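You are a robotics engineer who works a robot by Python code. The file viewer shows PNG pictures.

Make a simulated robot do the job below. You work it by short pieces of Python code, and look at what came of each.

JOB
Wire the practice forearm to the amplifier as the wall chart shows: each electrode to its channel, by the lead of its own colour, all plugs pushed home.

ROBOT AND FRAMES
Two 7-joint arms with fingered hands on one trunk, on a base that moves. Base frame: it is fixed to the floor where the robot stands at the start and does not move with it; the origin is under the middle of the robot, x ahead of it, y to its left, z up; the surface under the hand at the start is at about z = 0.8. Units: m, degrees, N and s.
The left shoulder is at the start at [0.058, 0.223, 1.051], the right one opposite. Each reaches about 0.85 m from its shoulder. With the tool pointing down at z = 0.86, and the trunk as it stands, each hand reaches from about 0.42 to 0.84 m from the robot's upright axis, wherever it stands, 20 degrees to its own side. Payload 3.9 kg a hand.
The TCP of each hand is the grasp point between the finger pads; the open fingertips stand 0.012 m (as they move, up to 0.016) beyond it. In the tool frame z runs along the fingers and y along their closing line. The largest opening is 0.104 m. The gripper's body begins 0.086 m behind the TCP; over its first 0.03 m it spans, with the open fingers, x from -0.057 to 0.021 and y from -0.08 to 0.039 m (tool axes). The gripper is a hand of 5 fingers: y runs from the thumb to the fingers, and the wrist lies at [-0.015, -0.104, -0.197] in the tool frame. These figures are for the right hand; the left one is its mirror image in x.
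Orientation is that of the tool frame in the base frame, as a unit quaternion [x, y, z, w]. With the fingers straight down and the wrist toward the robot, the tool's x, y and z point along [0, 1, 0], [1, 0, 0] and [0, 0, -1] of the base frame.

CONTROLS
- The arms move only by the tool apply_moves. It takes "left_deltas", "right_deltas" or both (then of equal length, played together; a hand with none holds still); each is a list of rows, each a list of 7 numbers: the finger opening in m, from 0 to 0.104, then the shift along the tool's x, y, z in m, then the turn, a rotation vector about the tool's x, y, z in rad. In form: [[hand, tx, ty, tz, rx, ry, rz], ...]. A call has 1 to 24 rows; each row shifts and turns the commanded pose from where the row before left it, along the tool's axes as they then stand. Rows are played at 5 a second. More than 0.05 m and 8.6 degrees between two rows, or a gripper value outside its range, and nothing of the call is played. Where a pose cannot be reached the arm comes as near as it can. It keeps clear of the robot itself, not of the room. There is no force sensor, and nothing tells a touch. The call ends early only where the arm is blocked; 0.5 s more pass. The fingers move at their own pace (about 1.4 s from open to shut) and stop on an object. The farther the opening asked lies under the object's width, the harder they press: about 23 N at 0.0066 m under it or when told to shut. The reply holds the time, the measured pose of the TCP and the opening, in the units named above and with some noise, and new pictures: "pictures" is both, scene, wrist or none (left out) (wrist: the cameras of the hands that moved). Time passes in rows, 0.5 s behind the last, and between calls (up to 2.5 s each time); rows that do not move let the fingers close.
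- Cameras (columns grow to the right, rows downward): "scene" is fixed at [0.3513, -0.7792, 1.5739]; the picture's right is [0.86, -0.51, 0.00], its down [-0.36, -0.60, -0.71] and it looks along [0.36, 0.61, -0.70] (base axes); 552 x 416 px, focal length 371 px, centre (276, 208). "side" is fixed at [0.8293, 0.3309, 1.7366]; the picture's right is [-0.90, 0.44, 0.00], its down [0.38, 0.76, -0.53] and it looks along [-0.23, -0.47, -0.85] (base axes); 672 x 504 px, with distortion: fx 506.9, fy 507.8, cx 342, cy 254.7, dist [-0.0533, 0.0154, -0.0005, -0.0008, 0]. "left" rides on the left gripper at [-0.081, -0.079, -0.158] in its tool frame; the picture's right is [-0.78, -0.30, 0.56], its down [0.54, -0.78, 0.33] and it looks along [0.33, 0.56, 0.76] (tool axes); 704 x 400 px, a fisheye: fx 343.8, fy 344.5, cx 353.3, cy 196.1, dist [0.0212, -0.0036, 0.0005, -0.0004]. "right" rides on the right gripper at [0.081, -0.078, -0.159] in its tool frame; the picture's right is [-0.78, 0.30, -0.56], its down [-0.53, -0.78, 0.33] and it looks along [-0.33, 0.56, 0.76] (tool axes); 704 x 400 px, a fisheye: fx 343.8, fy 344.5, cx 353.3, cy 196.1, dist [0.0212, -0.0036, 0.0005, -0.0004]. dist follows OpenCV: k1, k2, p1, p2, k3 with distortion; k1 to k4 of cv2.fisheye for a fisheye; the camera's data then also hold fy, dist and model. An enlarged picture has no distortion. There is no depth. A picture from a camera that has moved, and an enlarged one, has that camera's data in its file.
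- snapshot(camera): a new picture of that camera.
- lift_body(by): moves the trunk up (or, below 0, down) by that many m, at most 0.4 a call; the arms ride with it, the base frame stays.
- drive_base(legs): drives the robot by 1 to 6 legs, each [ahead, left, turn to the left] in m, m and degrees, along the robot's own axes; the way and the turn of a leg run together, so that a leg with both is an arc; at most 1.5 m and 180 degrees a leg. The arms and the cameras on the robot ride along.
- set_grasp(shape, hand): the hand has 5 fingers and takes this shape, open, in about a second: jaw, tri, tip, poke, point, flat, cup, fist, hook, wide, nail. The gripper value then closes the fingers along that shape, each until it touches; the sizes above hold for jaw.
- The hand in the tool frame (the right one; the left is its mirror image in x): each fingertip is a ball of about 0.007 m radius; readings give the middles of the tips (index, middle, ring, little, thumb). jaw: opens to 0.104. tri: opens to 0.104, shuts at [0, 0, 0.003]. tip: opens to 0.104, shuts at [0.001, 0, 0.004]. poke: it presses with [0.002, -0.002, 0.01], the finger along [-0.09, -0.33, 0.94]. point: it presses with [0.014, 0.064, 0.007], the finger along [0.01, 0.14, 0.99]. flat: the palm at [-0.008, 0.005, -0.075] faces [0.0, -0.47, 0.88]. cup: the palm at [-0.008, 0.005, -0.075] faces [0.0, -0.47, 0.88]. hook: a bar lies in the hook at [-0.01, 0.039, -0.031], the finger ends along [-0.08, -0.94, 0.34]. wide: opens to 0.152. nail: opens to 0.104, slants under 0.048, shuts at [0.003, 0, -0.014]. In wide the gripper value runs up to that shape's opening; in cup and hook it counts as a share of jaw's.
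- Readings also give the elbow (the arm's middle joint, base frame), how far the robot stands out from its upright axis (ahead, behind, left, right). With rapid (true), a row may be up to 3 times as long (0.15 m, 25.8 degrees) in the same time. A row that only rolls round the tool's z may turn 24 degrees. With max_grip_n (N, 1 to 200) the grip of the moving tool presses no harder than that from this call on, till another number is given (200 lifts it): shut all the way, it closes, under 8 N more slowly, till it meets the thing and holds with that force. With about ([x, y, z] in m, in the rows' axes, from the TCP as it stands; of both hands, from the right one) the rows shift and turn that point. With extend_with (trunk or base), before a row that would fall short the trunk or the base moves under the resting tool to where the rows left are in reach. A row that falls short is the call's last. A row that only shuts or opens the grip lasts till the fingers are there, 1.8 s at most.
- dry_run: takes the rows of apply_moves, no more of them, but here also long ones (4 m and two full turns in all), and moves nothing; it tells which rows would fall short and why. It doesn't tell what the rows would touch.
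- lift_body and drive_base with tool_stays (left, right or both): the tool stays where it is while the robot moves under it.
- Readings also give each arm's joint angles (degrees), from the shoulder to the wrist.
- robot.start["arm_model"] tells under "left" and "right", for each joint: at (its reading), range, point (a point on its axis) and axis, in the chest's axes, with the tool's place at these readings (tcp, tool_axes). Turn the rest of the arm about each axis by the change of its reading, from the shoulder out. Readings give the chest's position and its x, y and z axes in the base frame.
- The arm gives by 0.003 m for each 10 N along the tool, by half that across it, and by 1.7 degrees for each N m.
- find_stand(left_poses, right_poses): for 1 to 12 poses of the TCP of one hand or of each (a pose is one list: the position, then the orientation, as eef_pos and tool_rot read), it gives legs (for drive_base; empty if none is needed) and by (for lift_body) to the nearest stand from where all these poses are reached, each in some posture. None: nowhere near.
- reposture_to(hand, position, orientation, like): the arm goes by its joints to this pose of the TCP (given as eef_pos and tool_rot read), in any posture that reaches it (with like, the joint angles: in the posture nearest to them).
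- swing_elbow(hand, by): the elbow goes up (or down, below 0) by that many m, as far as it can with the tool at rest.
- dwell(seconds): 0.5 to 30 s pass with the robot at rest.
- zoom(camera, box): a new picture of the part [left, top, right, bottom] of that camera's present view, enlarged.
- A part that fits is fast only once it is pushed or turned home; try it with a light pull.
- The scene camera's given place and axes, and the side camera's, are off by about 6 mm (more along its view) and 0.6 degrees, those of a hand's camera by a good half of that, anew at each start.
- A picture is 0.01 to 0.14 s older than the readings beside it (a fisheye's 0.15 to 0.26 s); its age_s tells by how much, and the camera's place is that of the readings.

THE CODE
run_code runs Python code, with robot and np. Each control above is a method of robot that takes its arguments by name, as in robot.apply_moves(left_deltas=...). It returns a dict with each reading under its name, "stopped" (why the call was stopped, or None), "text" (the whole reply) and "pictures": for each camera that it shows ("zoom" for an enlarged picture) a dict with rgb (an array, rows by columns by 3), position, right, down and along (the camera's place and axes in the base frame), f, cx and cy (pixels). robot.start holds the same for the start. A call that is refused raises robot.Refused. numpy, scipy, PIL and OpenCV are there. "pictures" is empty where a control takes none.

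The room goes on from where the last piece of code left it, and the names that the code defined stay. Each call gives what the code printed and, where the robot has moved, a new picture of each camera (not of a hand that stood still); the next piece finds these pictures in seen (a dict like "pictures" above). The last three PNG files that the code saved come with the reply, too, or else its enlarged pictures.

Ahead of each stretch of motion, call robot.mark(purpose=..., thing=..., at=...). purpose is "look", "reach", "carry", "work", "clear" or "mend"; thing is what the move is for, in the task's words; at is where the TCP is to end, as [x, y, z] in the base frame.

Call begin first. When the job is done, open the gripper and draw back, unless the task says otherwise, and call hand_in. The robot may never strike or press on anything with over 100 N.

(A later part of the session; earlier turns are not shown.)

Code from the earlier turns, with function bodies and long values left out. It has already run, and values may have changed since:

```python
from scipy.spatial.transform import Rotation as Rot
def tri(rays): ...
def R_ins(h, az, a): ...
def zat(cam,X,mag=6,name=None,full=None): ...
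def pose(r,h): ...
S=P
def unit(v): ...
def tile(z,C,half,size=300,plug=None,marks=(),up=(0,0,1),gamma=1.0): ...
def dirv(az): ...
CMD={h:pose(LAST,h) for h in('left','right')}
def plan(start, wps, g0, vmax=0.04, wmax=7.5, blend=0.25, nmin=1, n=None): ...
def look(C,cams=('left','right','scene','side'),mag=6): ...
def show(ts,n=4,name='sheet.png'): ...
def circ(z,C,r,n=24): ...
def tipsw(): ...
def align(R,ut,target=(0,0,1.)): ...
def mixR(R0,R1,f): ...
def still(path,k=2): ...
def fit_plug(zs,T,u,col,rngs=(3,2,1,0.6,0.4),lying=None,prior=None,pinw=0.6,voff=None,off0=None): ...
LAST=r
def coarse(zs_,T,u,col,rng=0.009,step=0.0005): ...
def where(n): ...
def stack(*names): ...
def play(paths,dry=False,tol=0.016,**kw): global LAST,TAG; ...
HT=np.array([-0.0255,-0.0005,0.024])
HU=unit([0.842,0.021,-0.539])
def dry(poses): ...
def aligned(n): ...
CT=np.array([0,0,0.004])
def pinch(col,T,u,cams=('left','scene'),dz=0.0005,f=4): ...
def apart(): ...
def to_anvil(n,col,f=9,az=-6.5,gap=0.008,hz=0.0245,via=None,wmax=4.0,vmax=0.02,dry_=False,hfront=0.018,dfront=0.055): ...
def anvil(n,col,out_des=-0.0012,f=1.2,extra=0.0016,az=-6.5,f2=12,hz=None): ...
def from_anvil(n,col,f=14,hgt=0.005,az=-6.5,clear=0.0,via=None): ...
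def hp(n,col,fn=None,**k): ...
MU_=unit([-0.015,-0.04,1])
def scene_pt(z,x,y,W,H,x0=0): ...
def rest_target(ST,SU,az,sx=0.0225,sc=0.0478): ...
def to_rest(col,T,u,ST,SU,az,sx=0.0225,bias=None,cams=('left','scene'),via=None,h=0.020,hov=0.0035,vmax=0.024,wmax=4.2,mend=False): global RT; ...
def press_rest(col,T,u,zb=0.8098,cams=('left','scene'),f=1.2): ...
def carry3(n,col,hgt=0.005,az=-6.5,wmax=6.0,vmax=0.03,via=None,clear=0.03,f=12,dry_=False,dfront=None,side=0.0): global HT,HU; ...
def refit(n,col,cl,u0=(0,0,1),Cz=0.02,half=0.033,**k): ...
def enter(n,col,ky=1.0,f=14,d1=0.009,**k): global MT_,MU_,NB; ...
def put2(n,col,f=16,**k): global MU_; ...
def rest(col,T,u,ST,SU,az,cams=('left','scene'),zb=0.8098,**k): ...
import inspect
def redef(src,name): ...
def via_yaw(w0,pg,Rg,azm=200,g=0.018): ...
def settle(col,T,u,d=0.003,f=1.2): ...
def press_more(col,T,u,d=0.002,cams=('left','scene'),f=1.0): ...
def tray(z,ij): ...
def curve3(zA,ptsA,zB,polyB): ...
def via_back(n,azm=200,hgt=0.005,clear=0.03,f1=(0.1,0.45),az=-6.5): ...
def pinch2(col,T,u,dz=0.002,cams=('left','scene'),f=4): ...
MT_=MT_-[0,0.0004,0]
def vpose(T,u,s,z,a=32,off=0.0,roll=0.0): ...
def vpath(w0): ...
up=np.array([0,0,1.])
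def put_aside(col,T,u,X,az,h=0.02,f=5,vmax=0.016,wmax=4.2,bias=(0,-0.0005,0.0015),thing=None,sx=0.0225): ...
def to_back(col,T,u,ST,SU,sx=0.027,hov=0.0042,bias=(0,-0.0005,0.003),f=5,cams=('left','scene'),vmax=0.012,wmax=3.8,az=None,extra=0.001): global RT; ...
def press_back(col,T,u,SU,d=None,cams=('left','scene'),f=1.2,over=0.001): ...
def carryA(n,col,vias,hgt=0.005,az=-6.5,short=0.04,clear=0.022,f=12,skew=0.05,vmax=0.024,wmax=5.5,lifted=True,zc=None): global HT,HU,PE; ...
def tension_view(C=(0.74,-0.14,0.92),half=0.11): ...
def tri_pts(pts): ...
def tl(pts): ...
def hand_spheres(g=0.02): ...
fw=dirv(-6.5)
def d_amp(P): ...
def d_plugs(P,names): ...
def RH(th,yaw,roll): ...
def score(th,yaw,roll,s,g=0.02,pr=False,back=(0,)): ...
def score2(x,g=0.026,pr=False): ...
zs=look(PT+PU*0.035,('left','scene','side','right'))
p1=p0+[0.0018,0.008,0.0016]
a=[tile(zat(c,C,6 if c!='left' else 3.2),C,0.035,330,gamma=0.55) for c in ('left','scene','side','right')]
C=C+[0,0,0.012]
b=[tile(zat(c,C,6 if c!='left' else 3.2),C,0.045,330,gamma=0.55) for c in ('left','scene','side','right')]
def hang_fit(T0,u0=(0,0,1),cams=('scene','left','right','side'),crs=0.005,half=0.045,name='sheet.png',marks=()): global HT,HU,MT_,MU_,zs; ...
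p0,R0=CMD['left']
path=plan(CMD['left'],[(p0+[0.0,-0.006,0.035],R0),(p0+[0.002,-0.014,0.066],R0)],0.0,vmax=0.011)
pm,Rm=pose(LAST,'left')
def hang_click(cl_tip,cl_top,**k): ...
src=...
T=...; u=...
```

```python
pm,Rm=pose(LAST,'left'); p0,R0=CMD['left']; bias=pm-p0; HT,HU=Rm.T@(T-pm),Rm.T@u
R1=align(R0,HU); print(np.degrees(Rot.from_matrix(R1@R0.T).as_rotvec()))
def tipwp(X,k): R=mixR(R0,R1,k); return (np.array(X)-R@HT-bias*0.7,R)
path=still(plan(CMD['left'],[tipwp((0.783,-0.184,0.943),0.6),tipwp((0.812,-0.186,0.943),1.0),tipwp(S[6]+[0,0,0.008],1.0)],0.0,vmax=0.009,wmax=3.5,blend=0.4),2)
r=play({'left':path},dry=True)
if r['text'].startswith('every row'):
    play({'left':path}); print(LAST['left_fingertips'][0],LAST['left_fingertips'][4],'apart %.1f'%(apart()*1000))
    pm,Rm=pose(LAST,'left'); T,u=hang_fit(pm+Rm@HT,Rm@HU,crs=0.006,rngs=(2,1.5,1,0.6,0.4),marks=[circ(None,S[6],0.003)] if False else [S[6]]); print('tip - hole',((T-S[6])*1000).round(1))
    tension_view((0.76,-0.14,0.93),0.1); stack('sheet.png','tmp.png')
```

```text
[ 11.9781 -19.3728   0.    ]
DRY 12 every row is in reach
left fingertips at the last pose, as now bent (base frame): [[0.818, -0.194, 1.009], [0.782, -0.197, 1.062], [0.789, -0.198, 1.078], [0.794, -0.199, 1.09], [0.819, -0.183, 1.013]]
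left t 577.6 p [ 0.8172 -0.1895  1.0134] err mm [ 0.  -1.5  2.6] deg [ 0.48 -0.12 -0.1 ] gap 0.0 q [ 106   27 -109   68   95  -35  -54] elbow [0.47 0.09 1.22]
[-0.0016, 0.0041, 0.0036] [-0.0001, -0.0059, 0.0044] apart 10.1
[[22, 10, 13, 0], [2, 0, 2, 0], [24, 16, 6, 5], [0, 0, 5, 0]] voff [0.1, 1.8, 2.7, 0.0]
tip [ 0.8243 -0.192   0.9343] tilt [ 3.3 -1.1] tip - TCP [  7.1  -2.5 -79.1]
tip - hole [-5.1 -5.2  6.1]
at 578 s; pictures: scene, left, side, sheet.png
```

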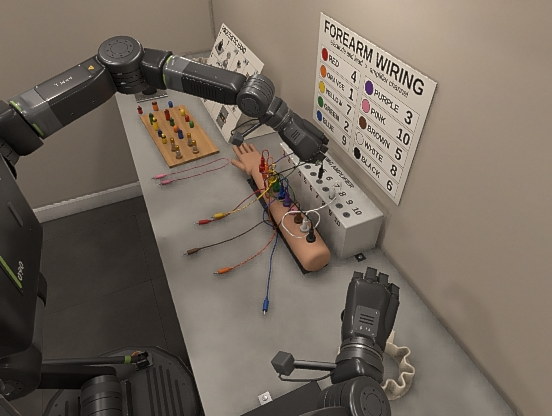

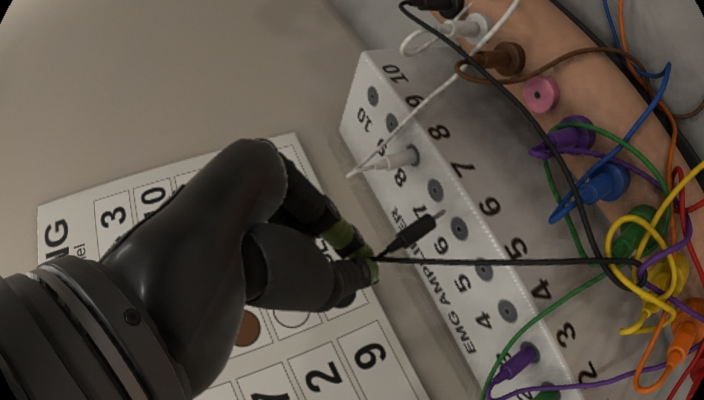

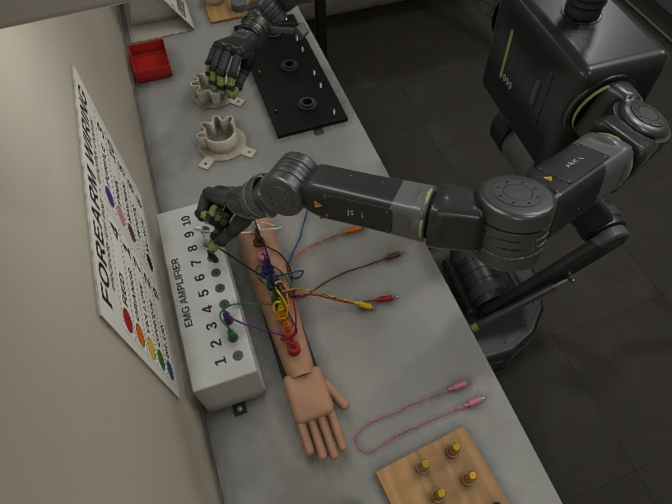

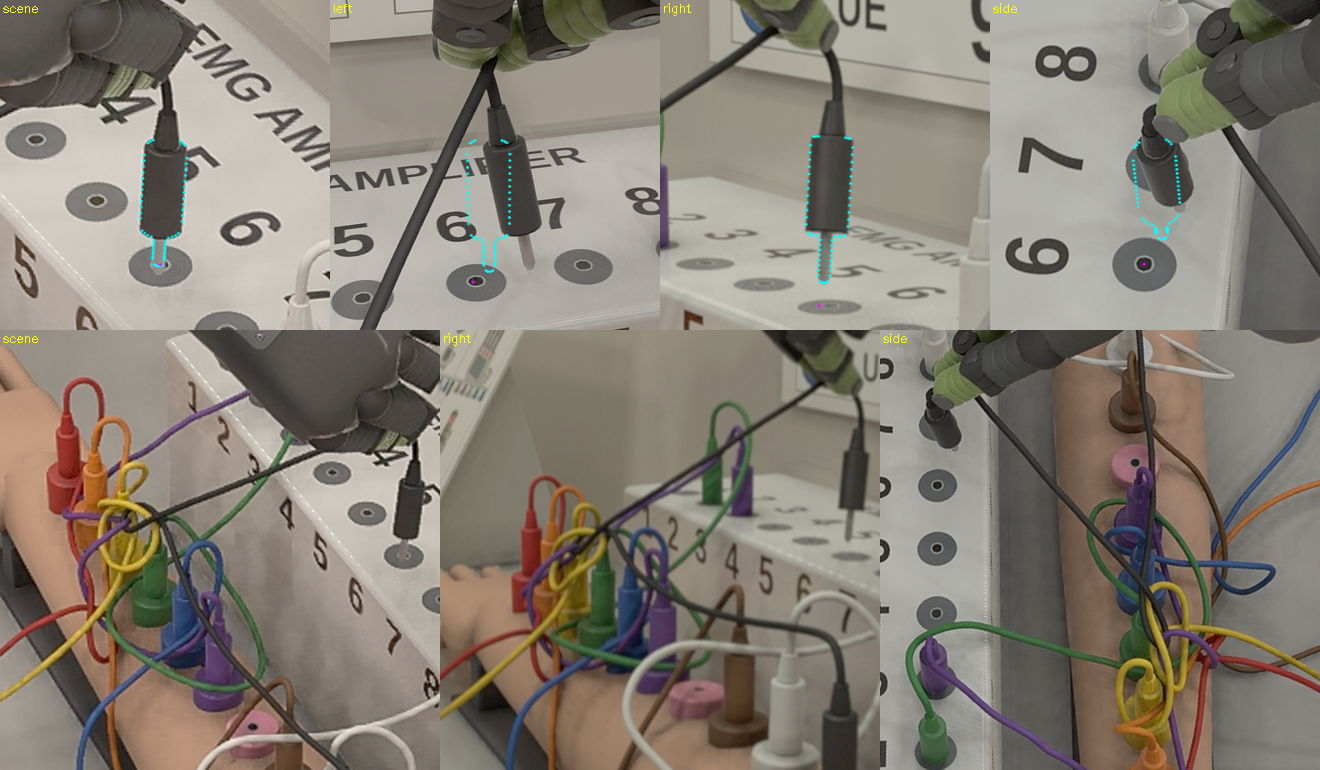

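```python
T,u=hang_click({'left':(199,268),'scene':(159,265),'right':(165,282),'side':(191,210)},{'left':(164,108),'scene':(168,110),'right':(173,102)},cams=('scene','left','right','side'),marks=[S[6]]); print('tip - hole',((T-S[6])*1000).round(1))
```

```text
[ 0.8193 -0.1992  0.9387] [ 0.8282 -0.1929  0.9863] 0.0489 [0.0018 0.002  0.0012 0.0011] [0.0008 0.001  0.0008]
[[15, 12, 8, 5], [22, 7, 8, 3], [24, 16, 11, 5], [21, 16, 10, 5]] voff [0.1, 1.4, 1.6, 0.1]
tip [ 0.8189 -0.1989  0.9381] tilt [9.9 7.2] tip - TCP [  1.7  -9.4 -75.3]
tip - hole [-10.5 -12.    9.9]
at 578 s; pictures: sheet.png
```

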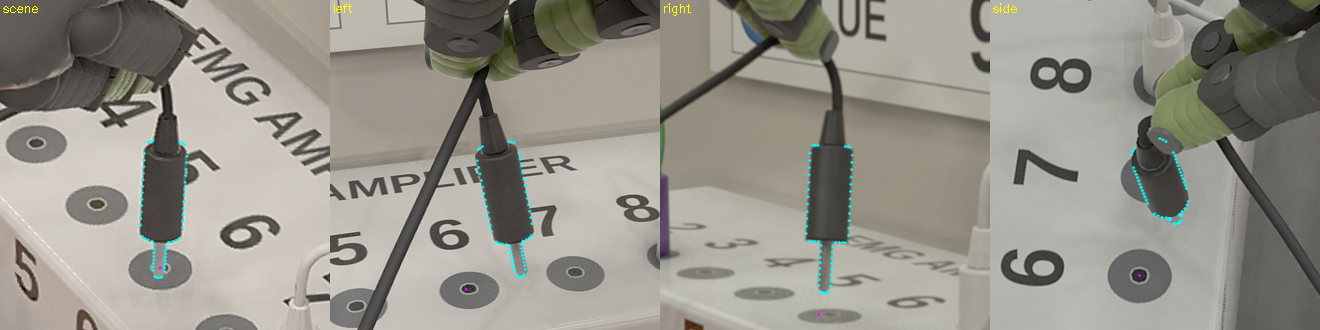

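```python
def hang_step(T,u,hgt,gain=1.3,eff=0.65,n=5):
    p0,R0=CMD['left']; pm,Rm=pose(LAST,'left'); c=pm+Rm@CT; rv=Rot.from_matrix(align(np.eye(3),u)).as_rotvec()*gain
    D=Rot.from_rotvec(rv).as_matrix(); De=Rot.from_rotvec(rv*eff).as_matrix(); Tn=c+De@(T-c); sh=S[6]+[0,0,hgt]-Tn
    c0=p0+R0@CT; R1=D@R0; p1=c0+sh-R1@CT; print('turn',np.degrees(rv).round(1),'shift',(sh*1000).round(1))
    path=still(plan(CMD['left'],[(p1,R1)],0.0,n=n),2)
    if not dry([(p1,R1),(p1-up*0.015,R1)]): raise RuntimeError('reach')
    play({'left':path}); print('apart %.1f'%(apart()*1000))
    T,u=hang_fit(S[6]+[0,0,hgt],De@u,crs=0.007,rngs=(2,1.5,1,0.6,0.4),marks=[S[6]],cams=('left','side','scene','right'),half=0.04); print('tip - hole',((T-S[6])*1000).round(1)); return T,u
T,u=hang_step(T,u,0.006)
```

```text
turn [  9.4 -12.9   0. ] shift [-0.2  4.2 -3.9]
every row is in reach

left t 580.2 p [ 0.8158 -0.1855  1.0092] err mm [-0.7 -1.3  3.1] deg [ 0.34 -0.2  -0.16] gap 0.0 q [ 110   25 -121   78   64  -30  -27] elbow [0.47 0.09 1.24]
apart 10.1
[[24, 16, 10, 5], [23, 16, 13, 5], [17, 15, 8, 5], [24, 15, 10, 5]] voff [0.9, 0.1, 0.1, 2.6]
tip [ 0.8276 -0.1919  0.9363] tilt [3.8 5.7] tip - TCP [ 11.8  -6.4 -72.9]
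tip - hole [-1.9 -5.   8.1]
at 580 s; pictures: scene, left, side, sheet.png
```

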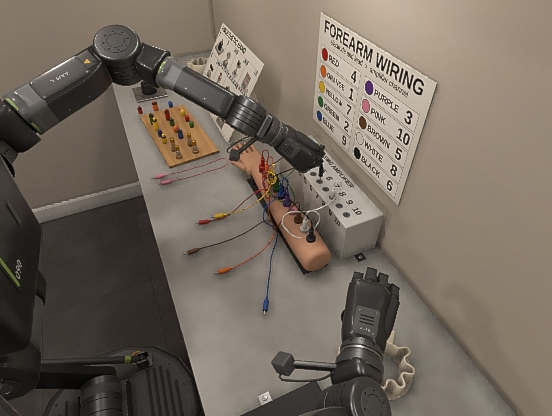

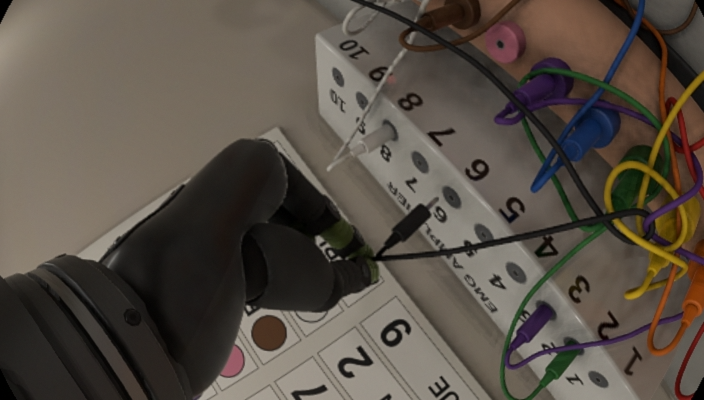

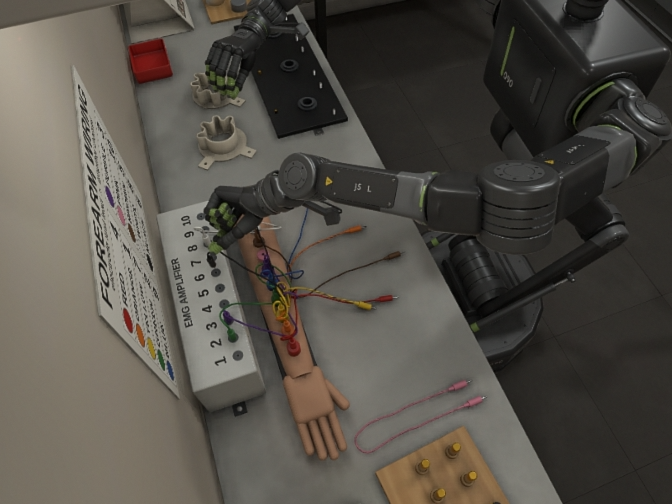

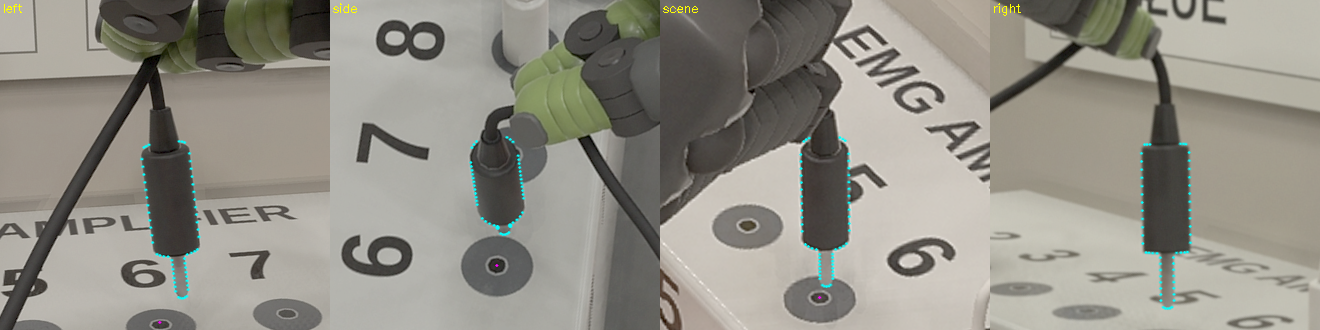

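```python
def hang_move(T,u,hgt,n=3):
    p0,R0=CMD['left']; sh=S[6]+[0,0,hgt]-T
    play({'left':still(plan(CMD['left'],[(p0+sh,R0)],0.0,n=n),2)}); print('apart %.1f'%(apart()*1000))
    T,u=hang_fit(S[6]+[0,0,hgt],u,crs=0.003,rngs=(1.5,1,0.6,0.4),marks=[S[6]],cams=('left','side','scene','right'),half=0.04); print('tip - hole',((T-S[6])*1000).round(1))
    show([tile(z,S[6]+[0,0,0.004],0.014,330,marks=[S[6]],gamma=0.6) for z in zs.values()],4,'tmp.png'); stack('sheet.png','tmp.png'); return T,u
T,u=hang_move(T,u,0.0018)
```

```text
left t 581.5 p [ 0.8176 -0.1807  1.0039] err mm [-0.7 -1.6  4.1] deg [ 0.46 -0.26 -0.11] gap 0.0 q [ 110   26 -121   78   63  -29  -28] elbow [0.47 0.09 1.24]
apart 10.1
[[22, 16, 12, 2], [24, 5, 10, 4], [15, 13, 8, 2], [0, 8, 7, 0]] voff [1.0, 0.0, 0.0, 0.6]
tip [ 0.8292 -0.1873  0.9313] tilt [3.9 6.1] tip - TCP [ 11.6  -6.6 -72.6]
tip - hole [-0.3 -0.4  3.1]
at 582 s; pictures: scene, left, side, sheet.png
```

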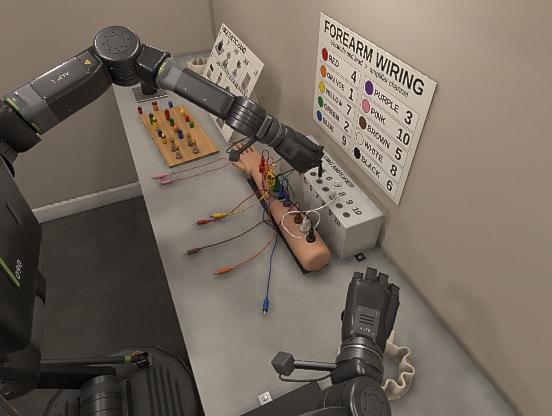

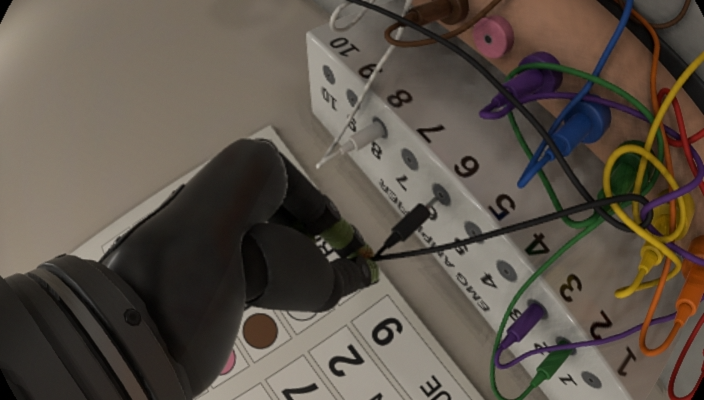

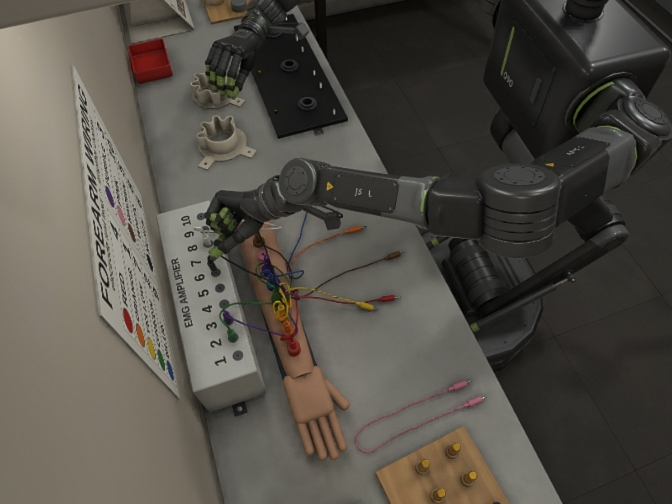

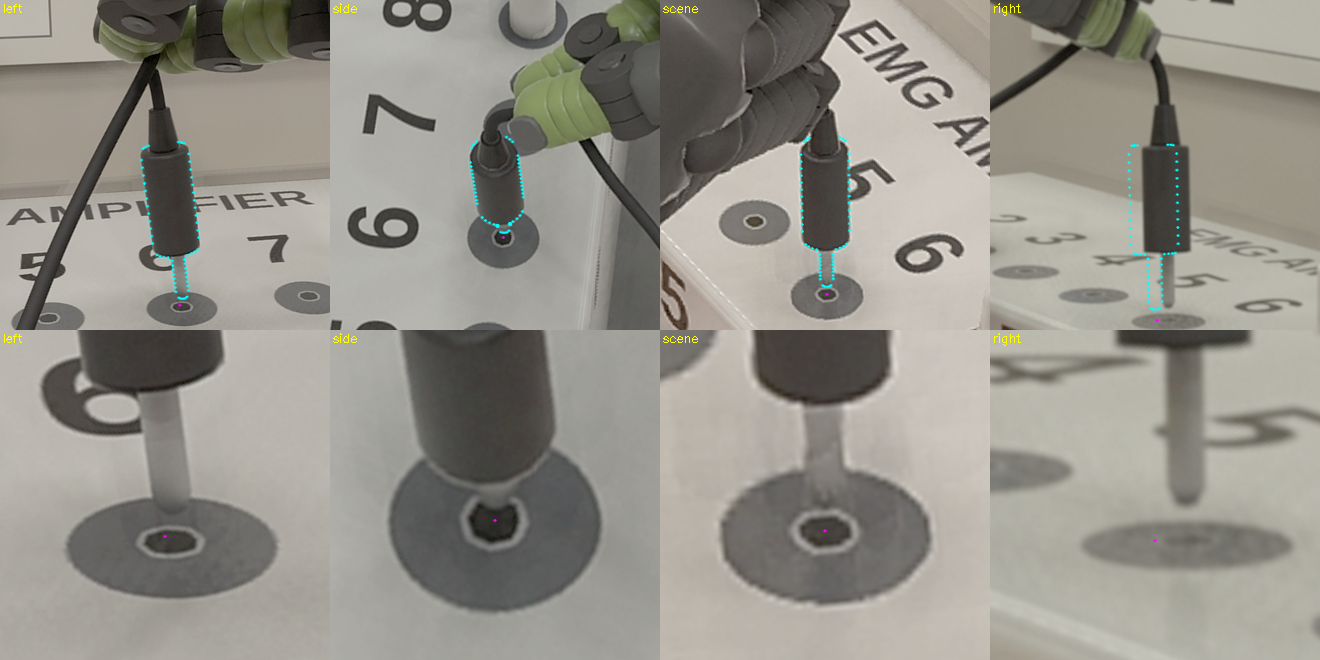

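```python
p0,R0=CMD['left']; lat=np.array([-0.003,-0.005,0])
robot.mark(purpose='work',thing='black plug into channel 6',at=list(map(float,p0+lat-up*0.014)))
rows=[(0,0.002),(0,0.0036),(0,0.005),(0.25,0.0065),(0.6,0.008),(0.9,0.010),(1,0.0115),(1,0.0115)]
play({'left':[(p0+[0.0001,0.0003,0]+lat*k-up*d,R0,0.0) for k,d in rows]})
T,u=hang_fit(S[6]+[0,0,-0.006],unit([0.02,0.03,1]),crs=0.003,rngs=(2,1.5,1,0.6,0.4),marks=[S[6]],cams=('left','side','scene','right'),half=0.04); print('tip - hole',((T-S[6])*1000).round(1))
show([tile(z,S[6]+[0,0,0.004],0.014,330,marks=[S[6]],gamma=0.6) for z in zs.values()],4,'tmp.png'); stack('sheet.png','tmp.png')
```

```text
left t 584.2 p [ 0.8146 -0.1859  0.9924] err mm [-0.8 -2.1  4.1] deg [ 0.46 -0.26 -0.11] gap 0.0 q [ 108   26 -120   78   60  -29  -25] elbow [0.47 0.09 1.23]
[[24, 11, 12, 0], [24, 11, 8, 4], [22, 9, 8, 0], [24, 16, 10, 5]] voff [1.6, 0.0, 0.1, 2.6]
tip [ 0.8295 -0.1871  0.9256] tilt [ 7.8 -4. ] tip - TCP [ 14.9  -1.2 -66.8]
tip - hole [ 0.  -0.2 -2.6]
at 585 s; pictures: scene, left, side, sheet.png
```

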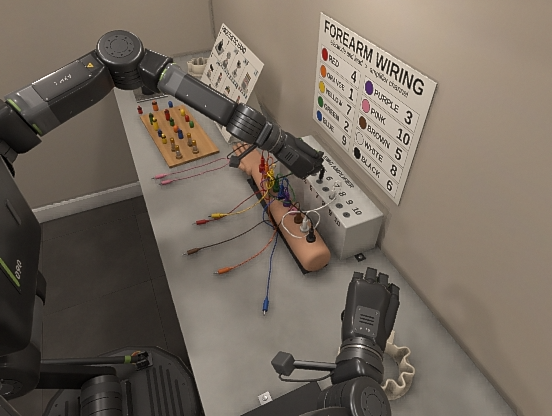

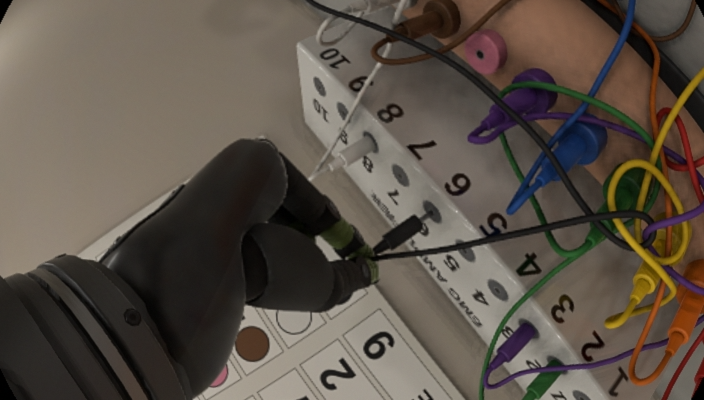

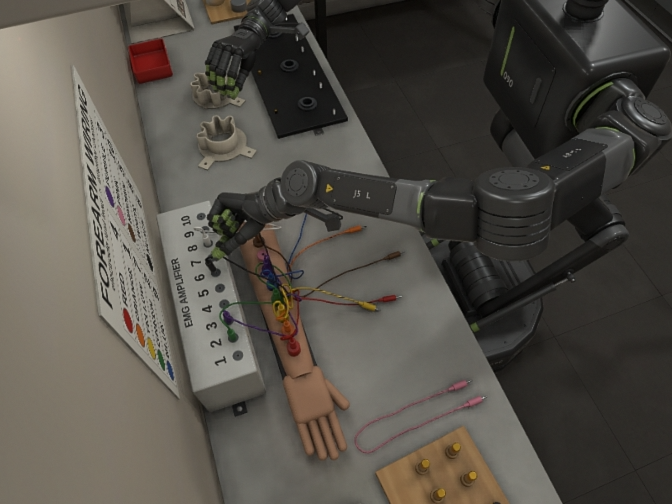

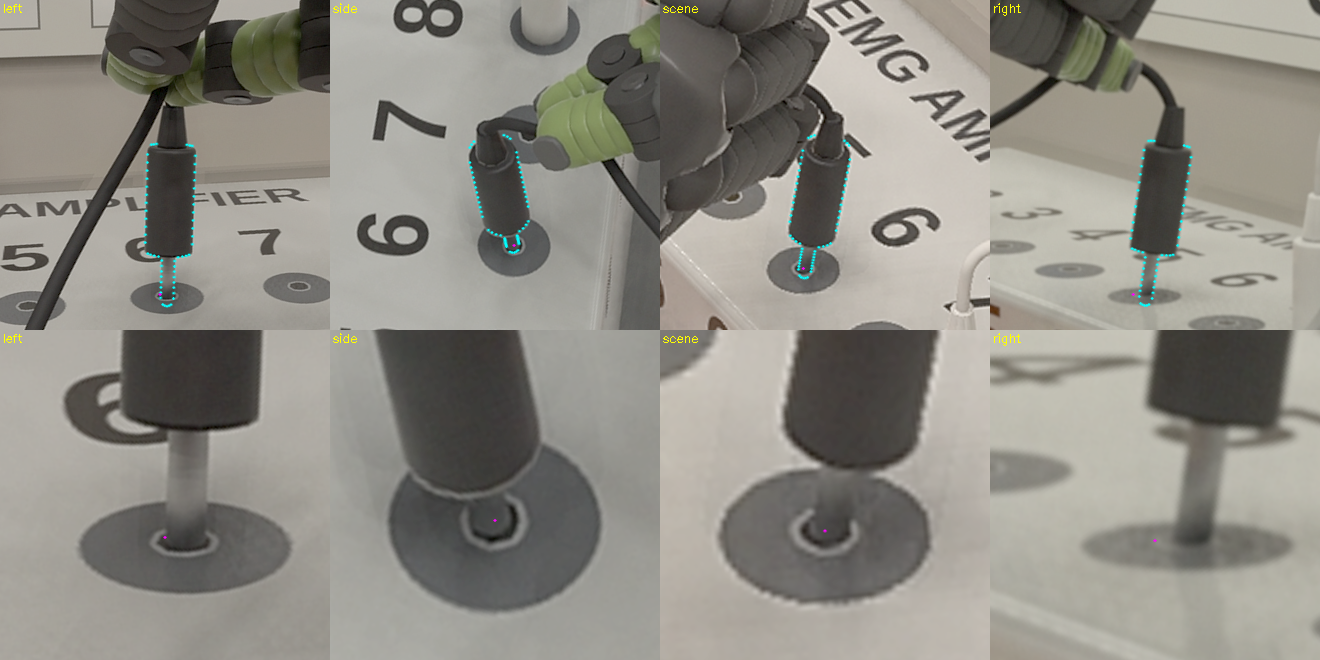

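```python
p0,R0=CMD['left']; lat=np.array([-0.0075,0.0038,0.0])
play({'left':[(p0+lat*k,R0,0.0) for k in (0.35,0.7,1,1,1)]})
def hang_look(d=0.004,u0=(0,0,1)):
    T,u=hang_fit(S[6]+[0,0,-d],unit(u0),crs=0.002,rngs=(2.5,2,1.5,1,0.6,0.4),marks=[S[6]],cams=('left','side','scene','right'),half=0.04); print('tip - hole',((T-S[6])*1000).round(1),'apart %.1f'%(apart()*1000))
    show([tile(z,S[6]+[0,0,0.004],0.014,330,marks=[S[6]],gamma=0.6) for z in zs.values()],4,'tmp.png'); stack('sheet.png','tmp.png'); return T,u
T,u=hang_look()
```

```text
left t 585.7 p [ 0.8077 -0.182   0.9912] err mm [-0.2 -2.   2.9] deg [ 0.34 -0.2  -0.16] gap 0.0 q [ 108   27 -120   81   58  -30  -23] elbow [0.47 0.1  1.23]
[[24, 14, 9, 1], [24, 8, 8, 5], [17, 16, 8, 4], [24, 16, 9, 3]] voff [1.1, 0.0, 0.1, 2.7]
tip [ 0.8294 -0.1871  0.9254] tilt [-0.7  1.1] tip - TCP [ 21.7  -5.1 -65.8]
tip - hole [ 0.  -0.2 -2.8] apart 10.1
at 586 s; pictures: scene, left, side, sheet.png
```

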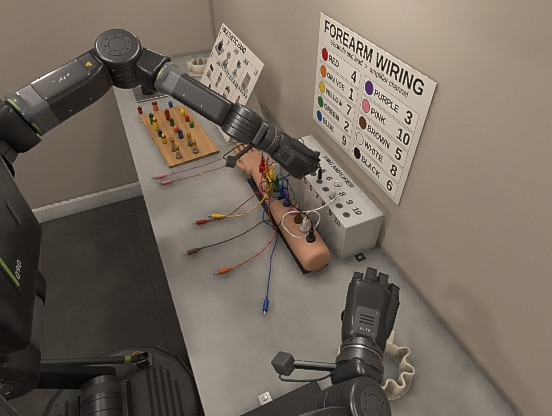

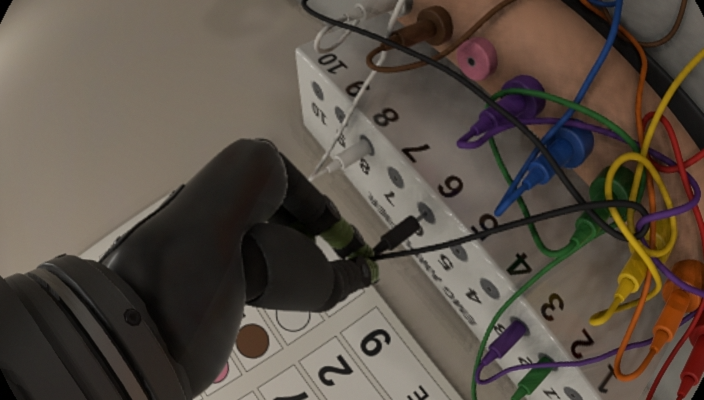

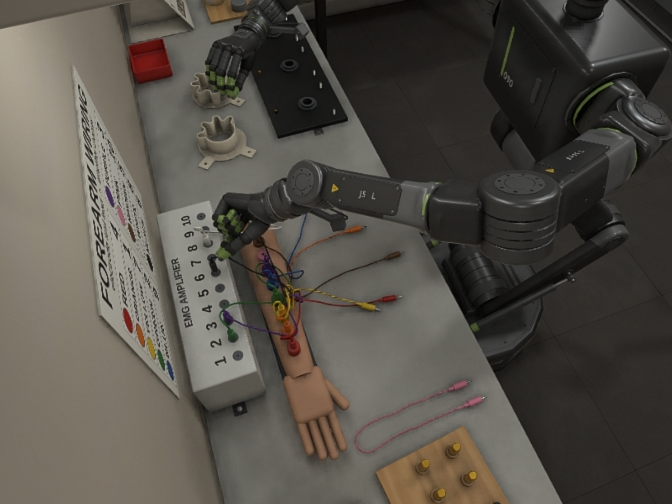

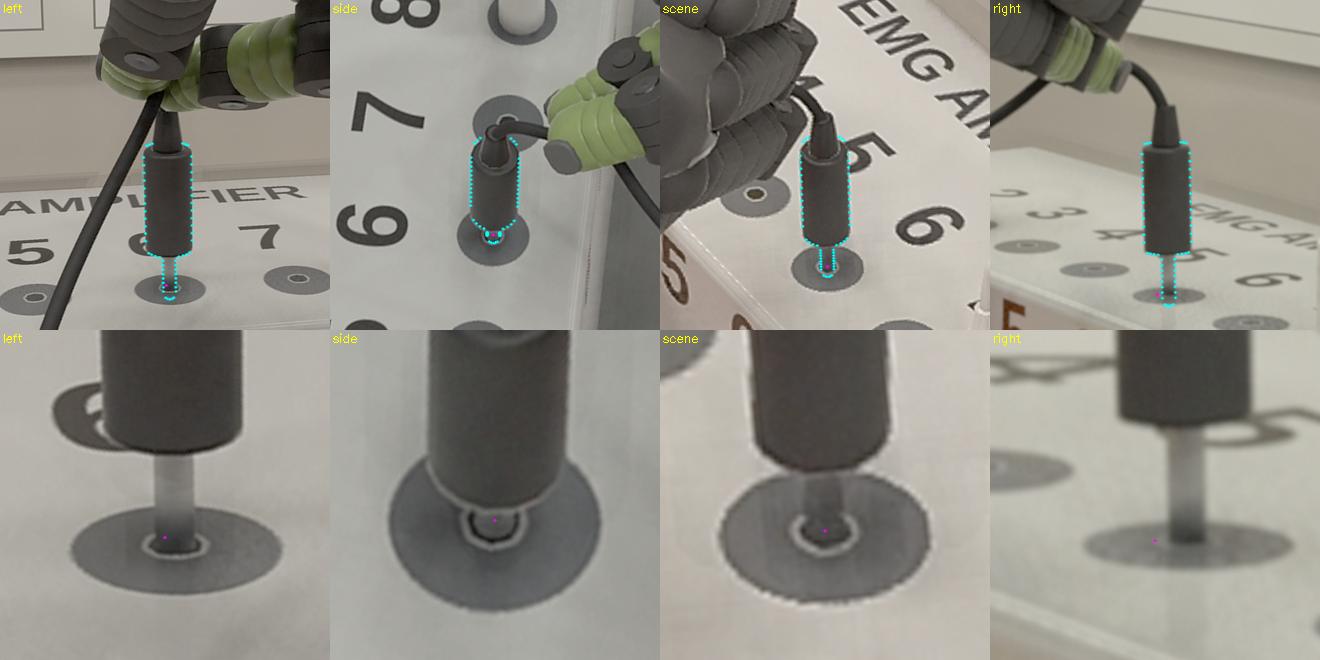

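```python
def round_to(rel,R1,T,u,n=4,via=None,yoff=0.0):
    # pinch centre to rel=(back, up) in mm from the top of an upright plug at its present depth
    p0,R0=CMD['left']; pm,Rm=pose(LAST,'left'); b=(pm+Rm@CT)-(p0+R0@CT); top_=S[6]+[0,0,(T-S[6])[2]+0.05]
    def P(r,R): return top_+fw*r[0]*0.001+up*r[1]*0.001+dirv(83.5)*yoff-b-R@CT
    wps=[(P(v,mixR(R0,R1,k)),mixR(R0,R1,k)) for v,k in (via or [])]+[(P(rel,R1),R1)]
    path=still(plan(CMD['left'],wps,0.0,n=n),2)
    if not dry([path[len(path)//2][:2],path[-1][:2]]): raise RuntimeError('reach')
    play({'left':path}); T,u=hang_look(-(T-S[6])[2]); pm,Rm=pose(LAST,'left'); d=pm+Rm@CT-(T+u*0.05)
    print('pinch from the top: ahead %.1f left %.1f up %.1f'%(d@fw*1e3,d@dirv(83.5)*1e3,d[2]*1e3)); return T,u
pm,Rm=pose(LAST,'left'); d=pm+Rm@CT-(T+u*0.05); print('now: ahead %.1f left %.1f up %.1f'%(d@fw*1e3,d@dirv(83.5)*1e3,d[2]*1e3))
R0=CMD['left'][1]; RN=R_ins('left',-6.5,30); print(np.degrees(Rot.from_matrix(RN@R0.T).as_rotvec()).round(1),R0.round(2))
robot.mark(purpose='work',thing='black plug into channel 6: draw it down by its lead',at=list(map(float,S[6]+[-0.015,0,0.028])))
T,u=round_to((-21,1),mixR(R0,RN,0.5),T,u,n=5,via=[((-20.5,7),0.25)],yoff=0.001)
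```

```text
now: ahead -18.2 left 3.0 up 13.8
[-19.   -1.4 -11.3] [[ 0.55  0.08  0.83]
 [-0.23 -0.94  0.24]
 [ 0.8  -0.32 -0.5 ]]
every row is in reach

left t 587.2 p [ 0.8052 -0.1826  0.9794] err mm [-0.3 -0.8  3.8] deg [ 0.48 -0.18 -0.06] gap 0.0 q [ 104   33 -117   82   53  -19  -22] elbow [0.46 0.13 1.2 ]
[[18, 15, 8, 0], [24, 7, 8, 5], [13, 14, 8, 3], [24, 15, 10, 0]] voff [1.5, 0.0, 0.1, 2.7]
tip [ 0.8294 -0.187   0.9255] tilt [-1.  -7.4] tip - TCP [ 24.2  -4.4 -53.9]
tip - hole [ 0.  -0.2 -2.7] apart 10.1
pinch from the top: ahead -21.1 left 8.9 up 2.3
at 587 s; pictures: scene, left, side, sheet.png
```

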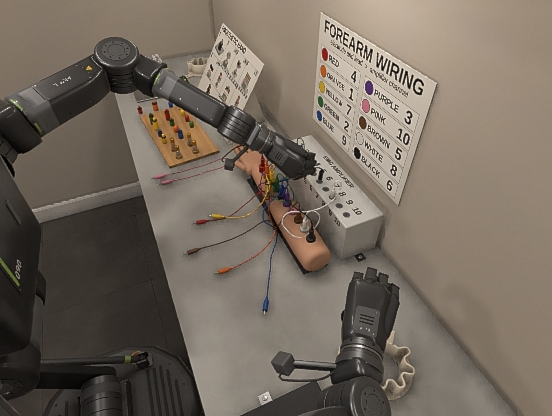

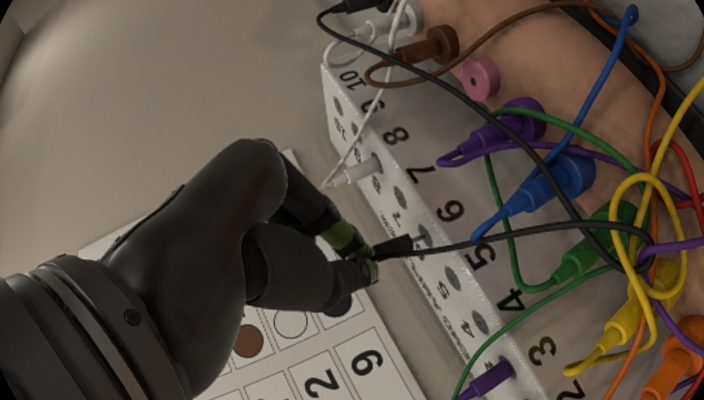

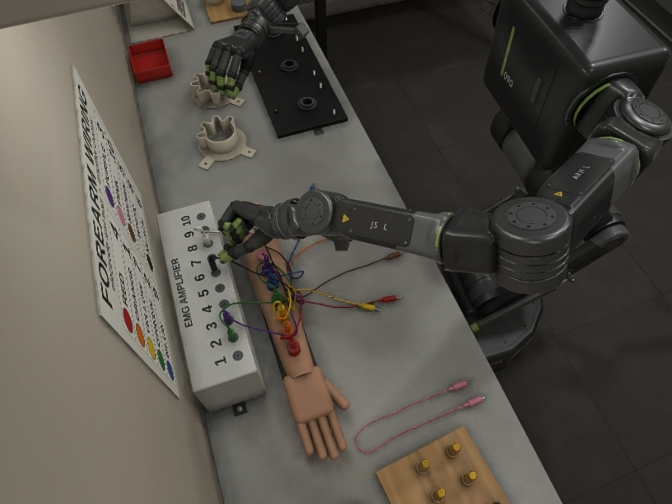

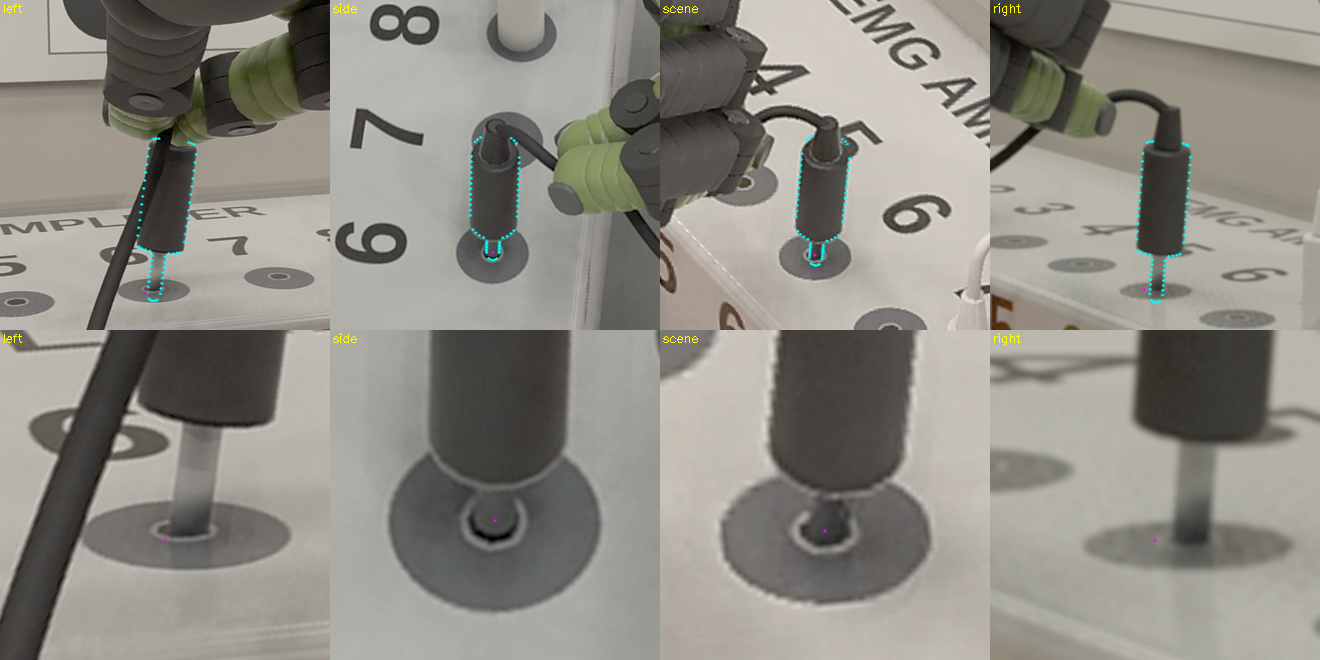

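```python
R0=CMD['left'][1]; RN=R_ins('left',-12,30)
T,u=round_to((-17.5,-10),mixR(R0,RN,0.7),T,u,n=5,via=[((-20,-4),0.4)],yoff=0.007)
```

```text
every row is in reach

left t 588.8 p [ 0.8099 -0.1771  0.9675] err mm [ 0.2 -0.3  3.8] deg [ 0.43 -0.13  0.21] gap 0.0 q [ 108   32 -131   78   64    3  -27] elbow [0.46 0.12 1.22]
[[15, 5, 7, 1], [21, 11, 11, 3], [16, 15, 8, 2], [24, 16, 7, 0]] voff [0.1, 0.0, 0.1, 2.7]
tip [ 0.8294 -0.1869  0.9252] tilt [-1.6 -3.4] tip - TCP [ 19.5  -9.8 -42.3]
tip - hole [-0. -0. -3.] apart 10.1
pinch from the top: ahead -16.0 left 10.6 up -9.6
at 589 s; pictures: scene, left, side, sheet.png
```

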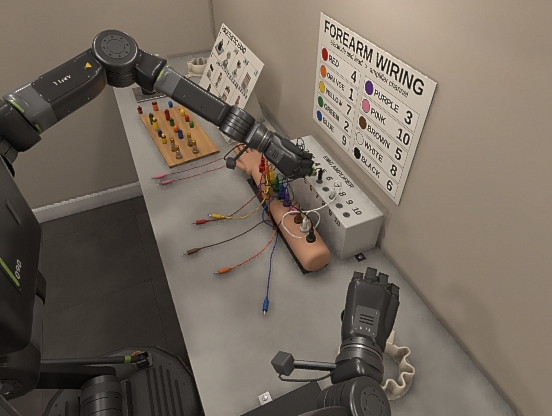

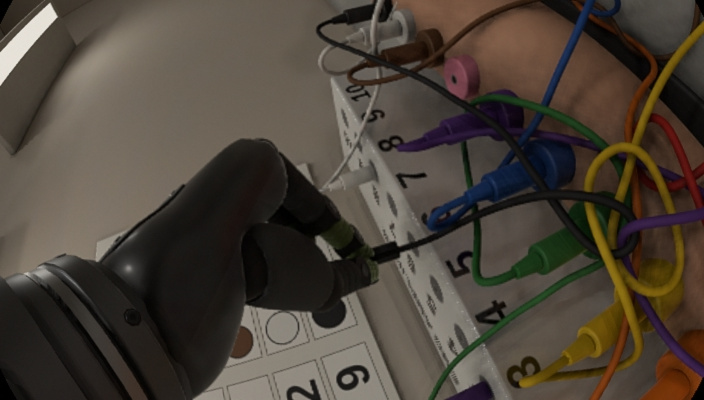

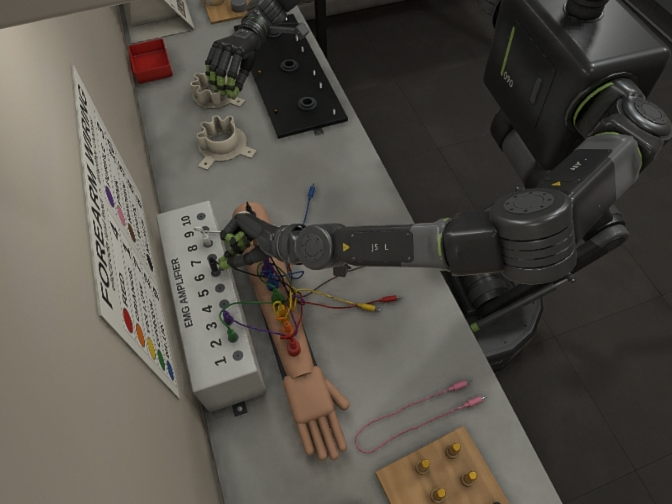

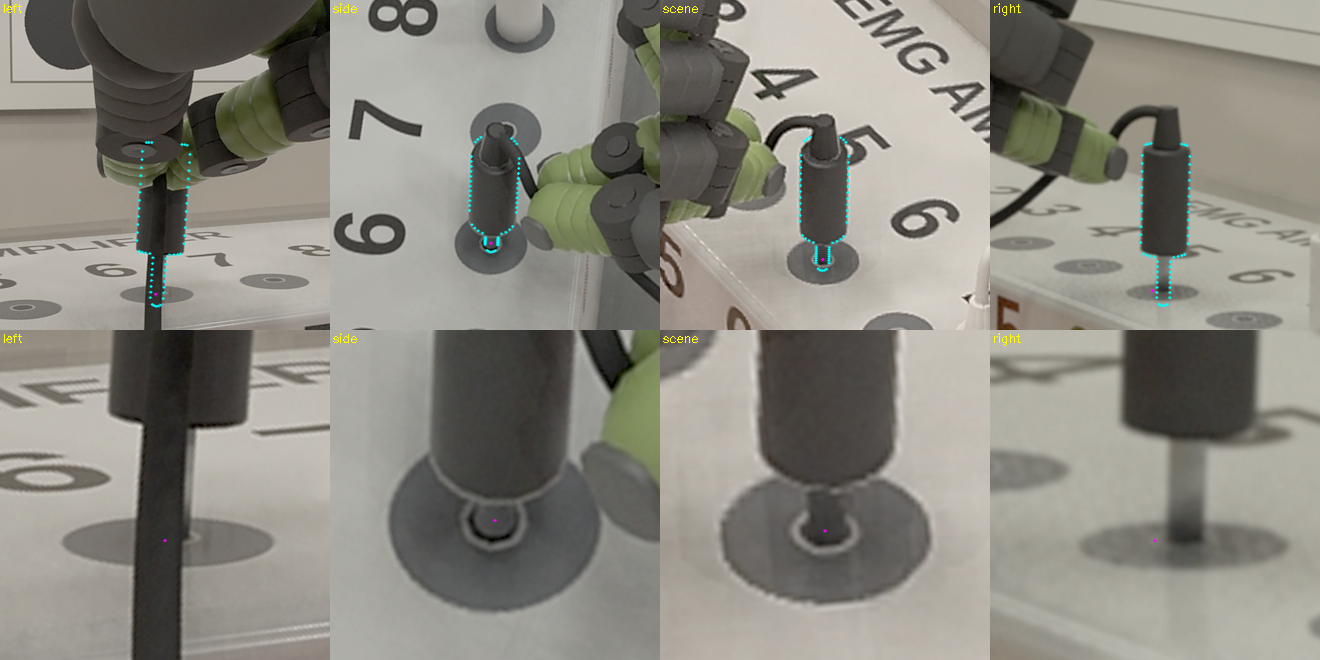

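```python
R0=CMD['left'][1]; RN=R_ins('left',-19,30)
T,u=round_to((-12,-19.5),RN,T,u,n=5,via=[((-14.5,-15),0.55)],yoff=0.0045)
```

```text
every row is in reach

left t 590.4 p [ 0.8143 -0.1791  0.9577] err mm [-0.2  0.5  3.8] deg [ 0.59 -0.35 -0.3 ] gap 0.0 q [ 111   26 -145   69   54   26  -11] elbow [0.47 0.1  1.23]
[[7, 16, 6, 0], [17, 8, 10, 3], [18, 11, 5, 0], [18, 15, 10, 1]] voff [0.8, 0.1, 0.2, 2.7]
tip [ 0.8292 -0.1879  0.9227] tilt [-3.6 -0.2] tip - TCP [ 14.9  -8.8 -35. ]
tip - hole [-0.2 -1.  -5.5] apart 10.1
pinch from the top: ahead -9.3 left 6.8 up -16.9
at 590 s; pictures: scene, left, side, sheet.png
```

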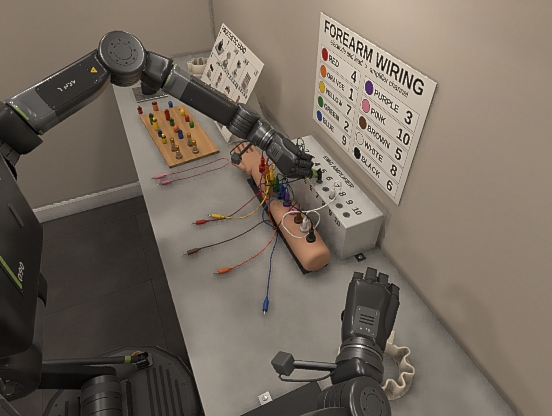

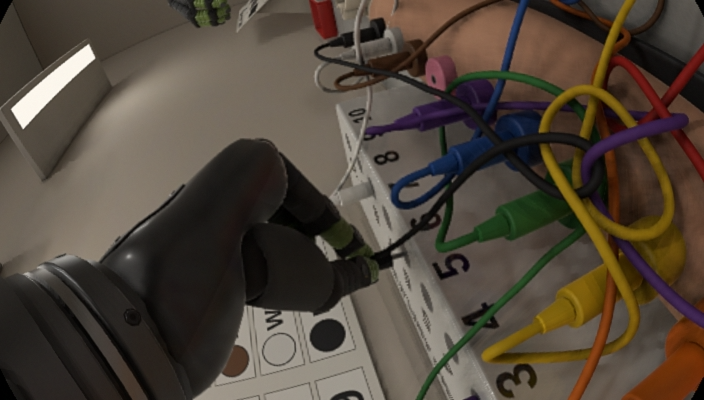

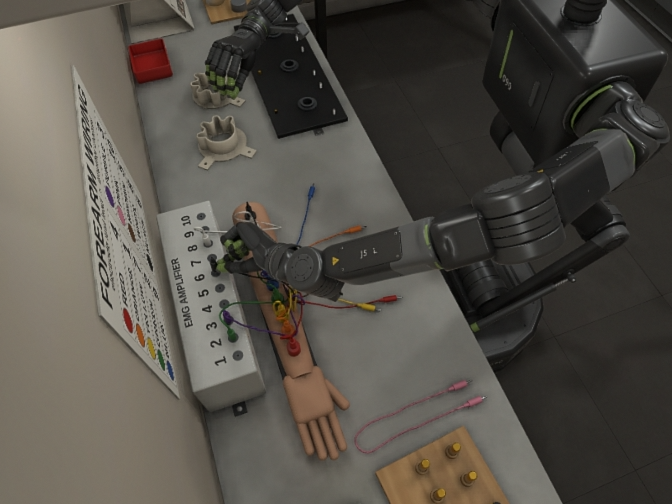

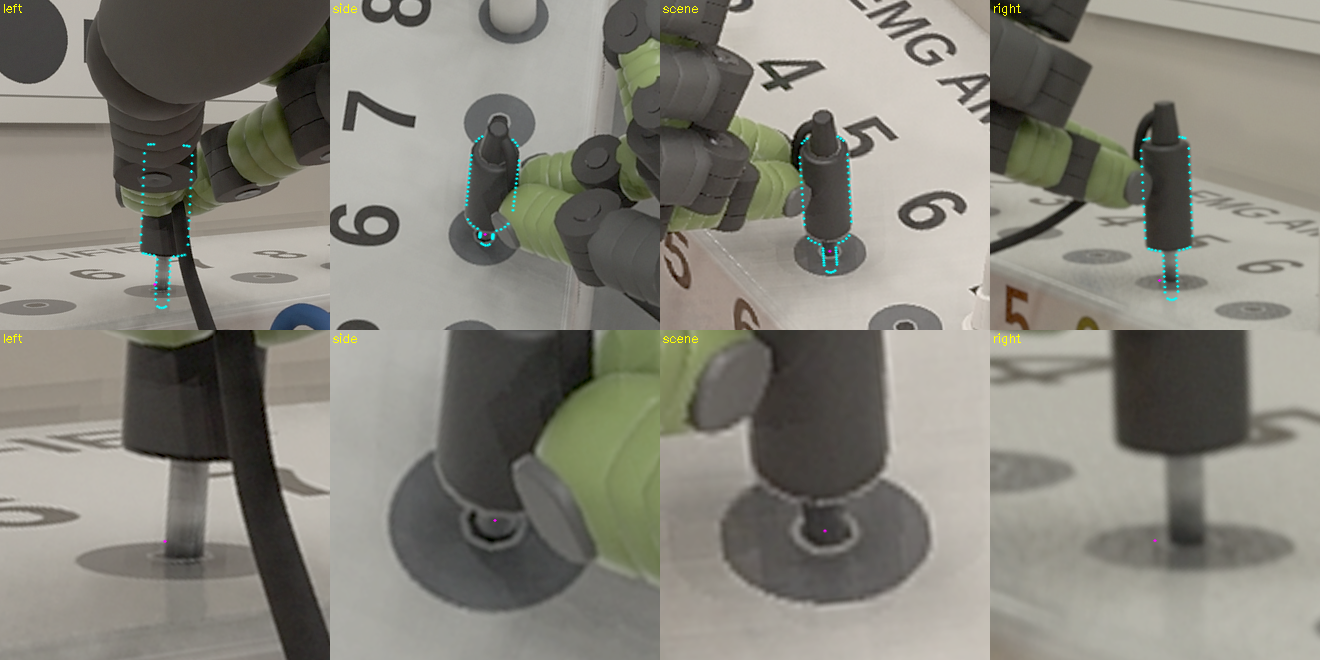

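```python
p0,R0=CMD['left']; pm,Rm=pose(LAST,'left'); b=pm-p0; print(b)
f_=unit(np.r_[R0[:2,2],0]); Tn=S[6]+[0,0,-0.0055]; un=unit([-0.03,0,1.]); tgt=Tn+un*0.0335+f_*0.0005
pg=tgt-R0@CT-b*[1,1,0.85]; G=0.02
robot.mark(purpose='work',thing='black plug in channel 6: take it centred, to push it home',at=list(map(float,pg)))
play({'left':[(p0+up*0.001,R0,G),(p0+(pg-p0)*0.45,R0,G),(pg,R0,G),(pg,R0,G)]})
T,u=hang_look(0.0055,un); tw=tipsw(); c=tw.mean(0); s=(c-T)@u; pm,Rm=pose(LAST,'left'); d=T+u*s-c; print('s %.1f'%(s*1000),'axis from tips: ahead %.1f left %.1f'%(d@f_*1e3,d@np.cross(up,f_)*1e3),LAST['left_fingertips'][0],LAST['left_fingertips'][4])
```

```text
[-0.0002  0.0005  0.0038]
left t 591.7 p [ 0.8257 -0.1866  0.9579] err mm [-0.1 -0.2  2.9] deg [ 0.65 -0.26 -0.15] gap 0.0234 q [ 106   26 -140   64   44   25   -4] elbow [0.47 0.09 1.22]
[[24, 16, 13, 0], [17, 0, 5, 2], [7, 0, 5, 0], [10, 15, 9, 2]] voff [1.5, 0.1, 0.0, 2.8]
tip [ 0.8295 -0.1872  0.9227] tilt [-5.4  4.3] tip - TCP [  3.8  -0.6 -35.2]
tip - hole [ 0.1 -0.3 -5.5] apart 36.0
s 32.9 axis from tips: ahead -3.1 left 0.9 [-0.0002, 0.0169, 0.0035] [-0.0005, -0.0191, 0.0042]
at 592 s; pictures: scene, left, side, sheet.png
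```

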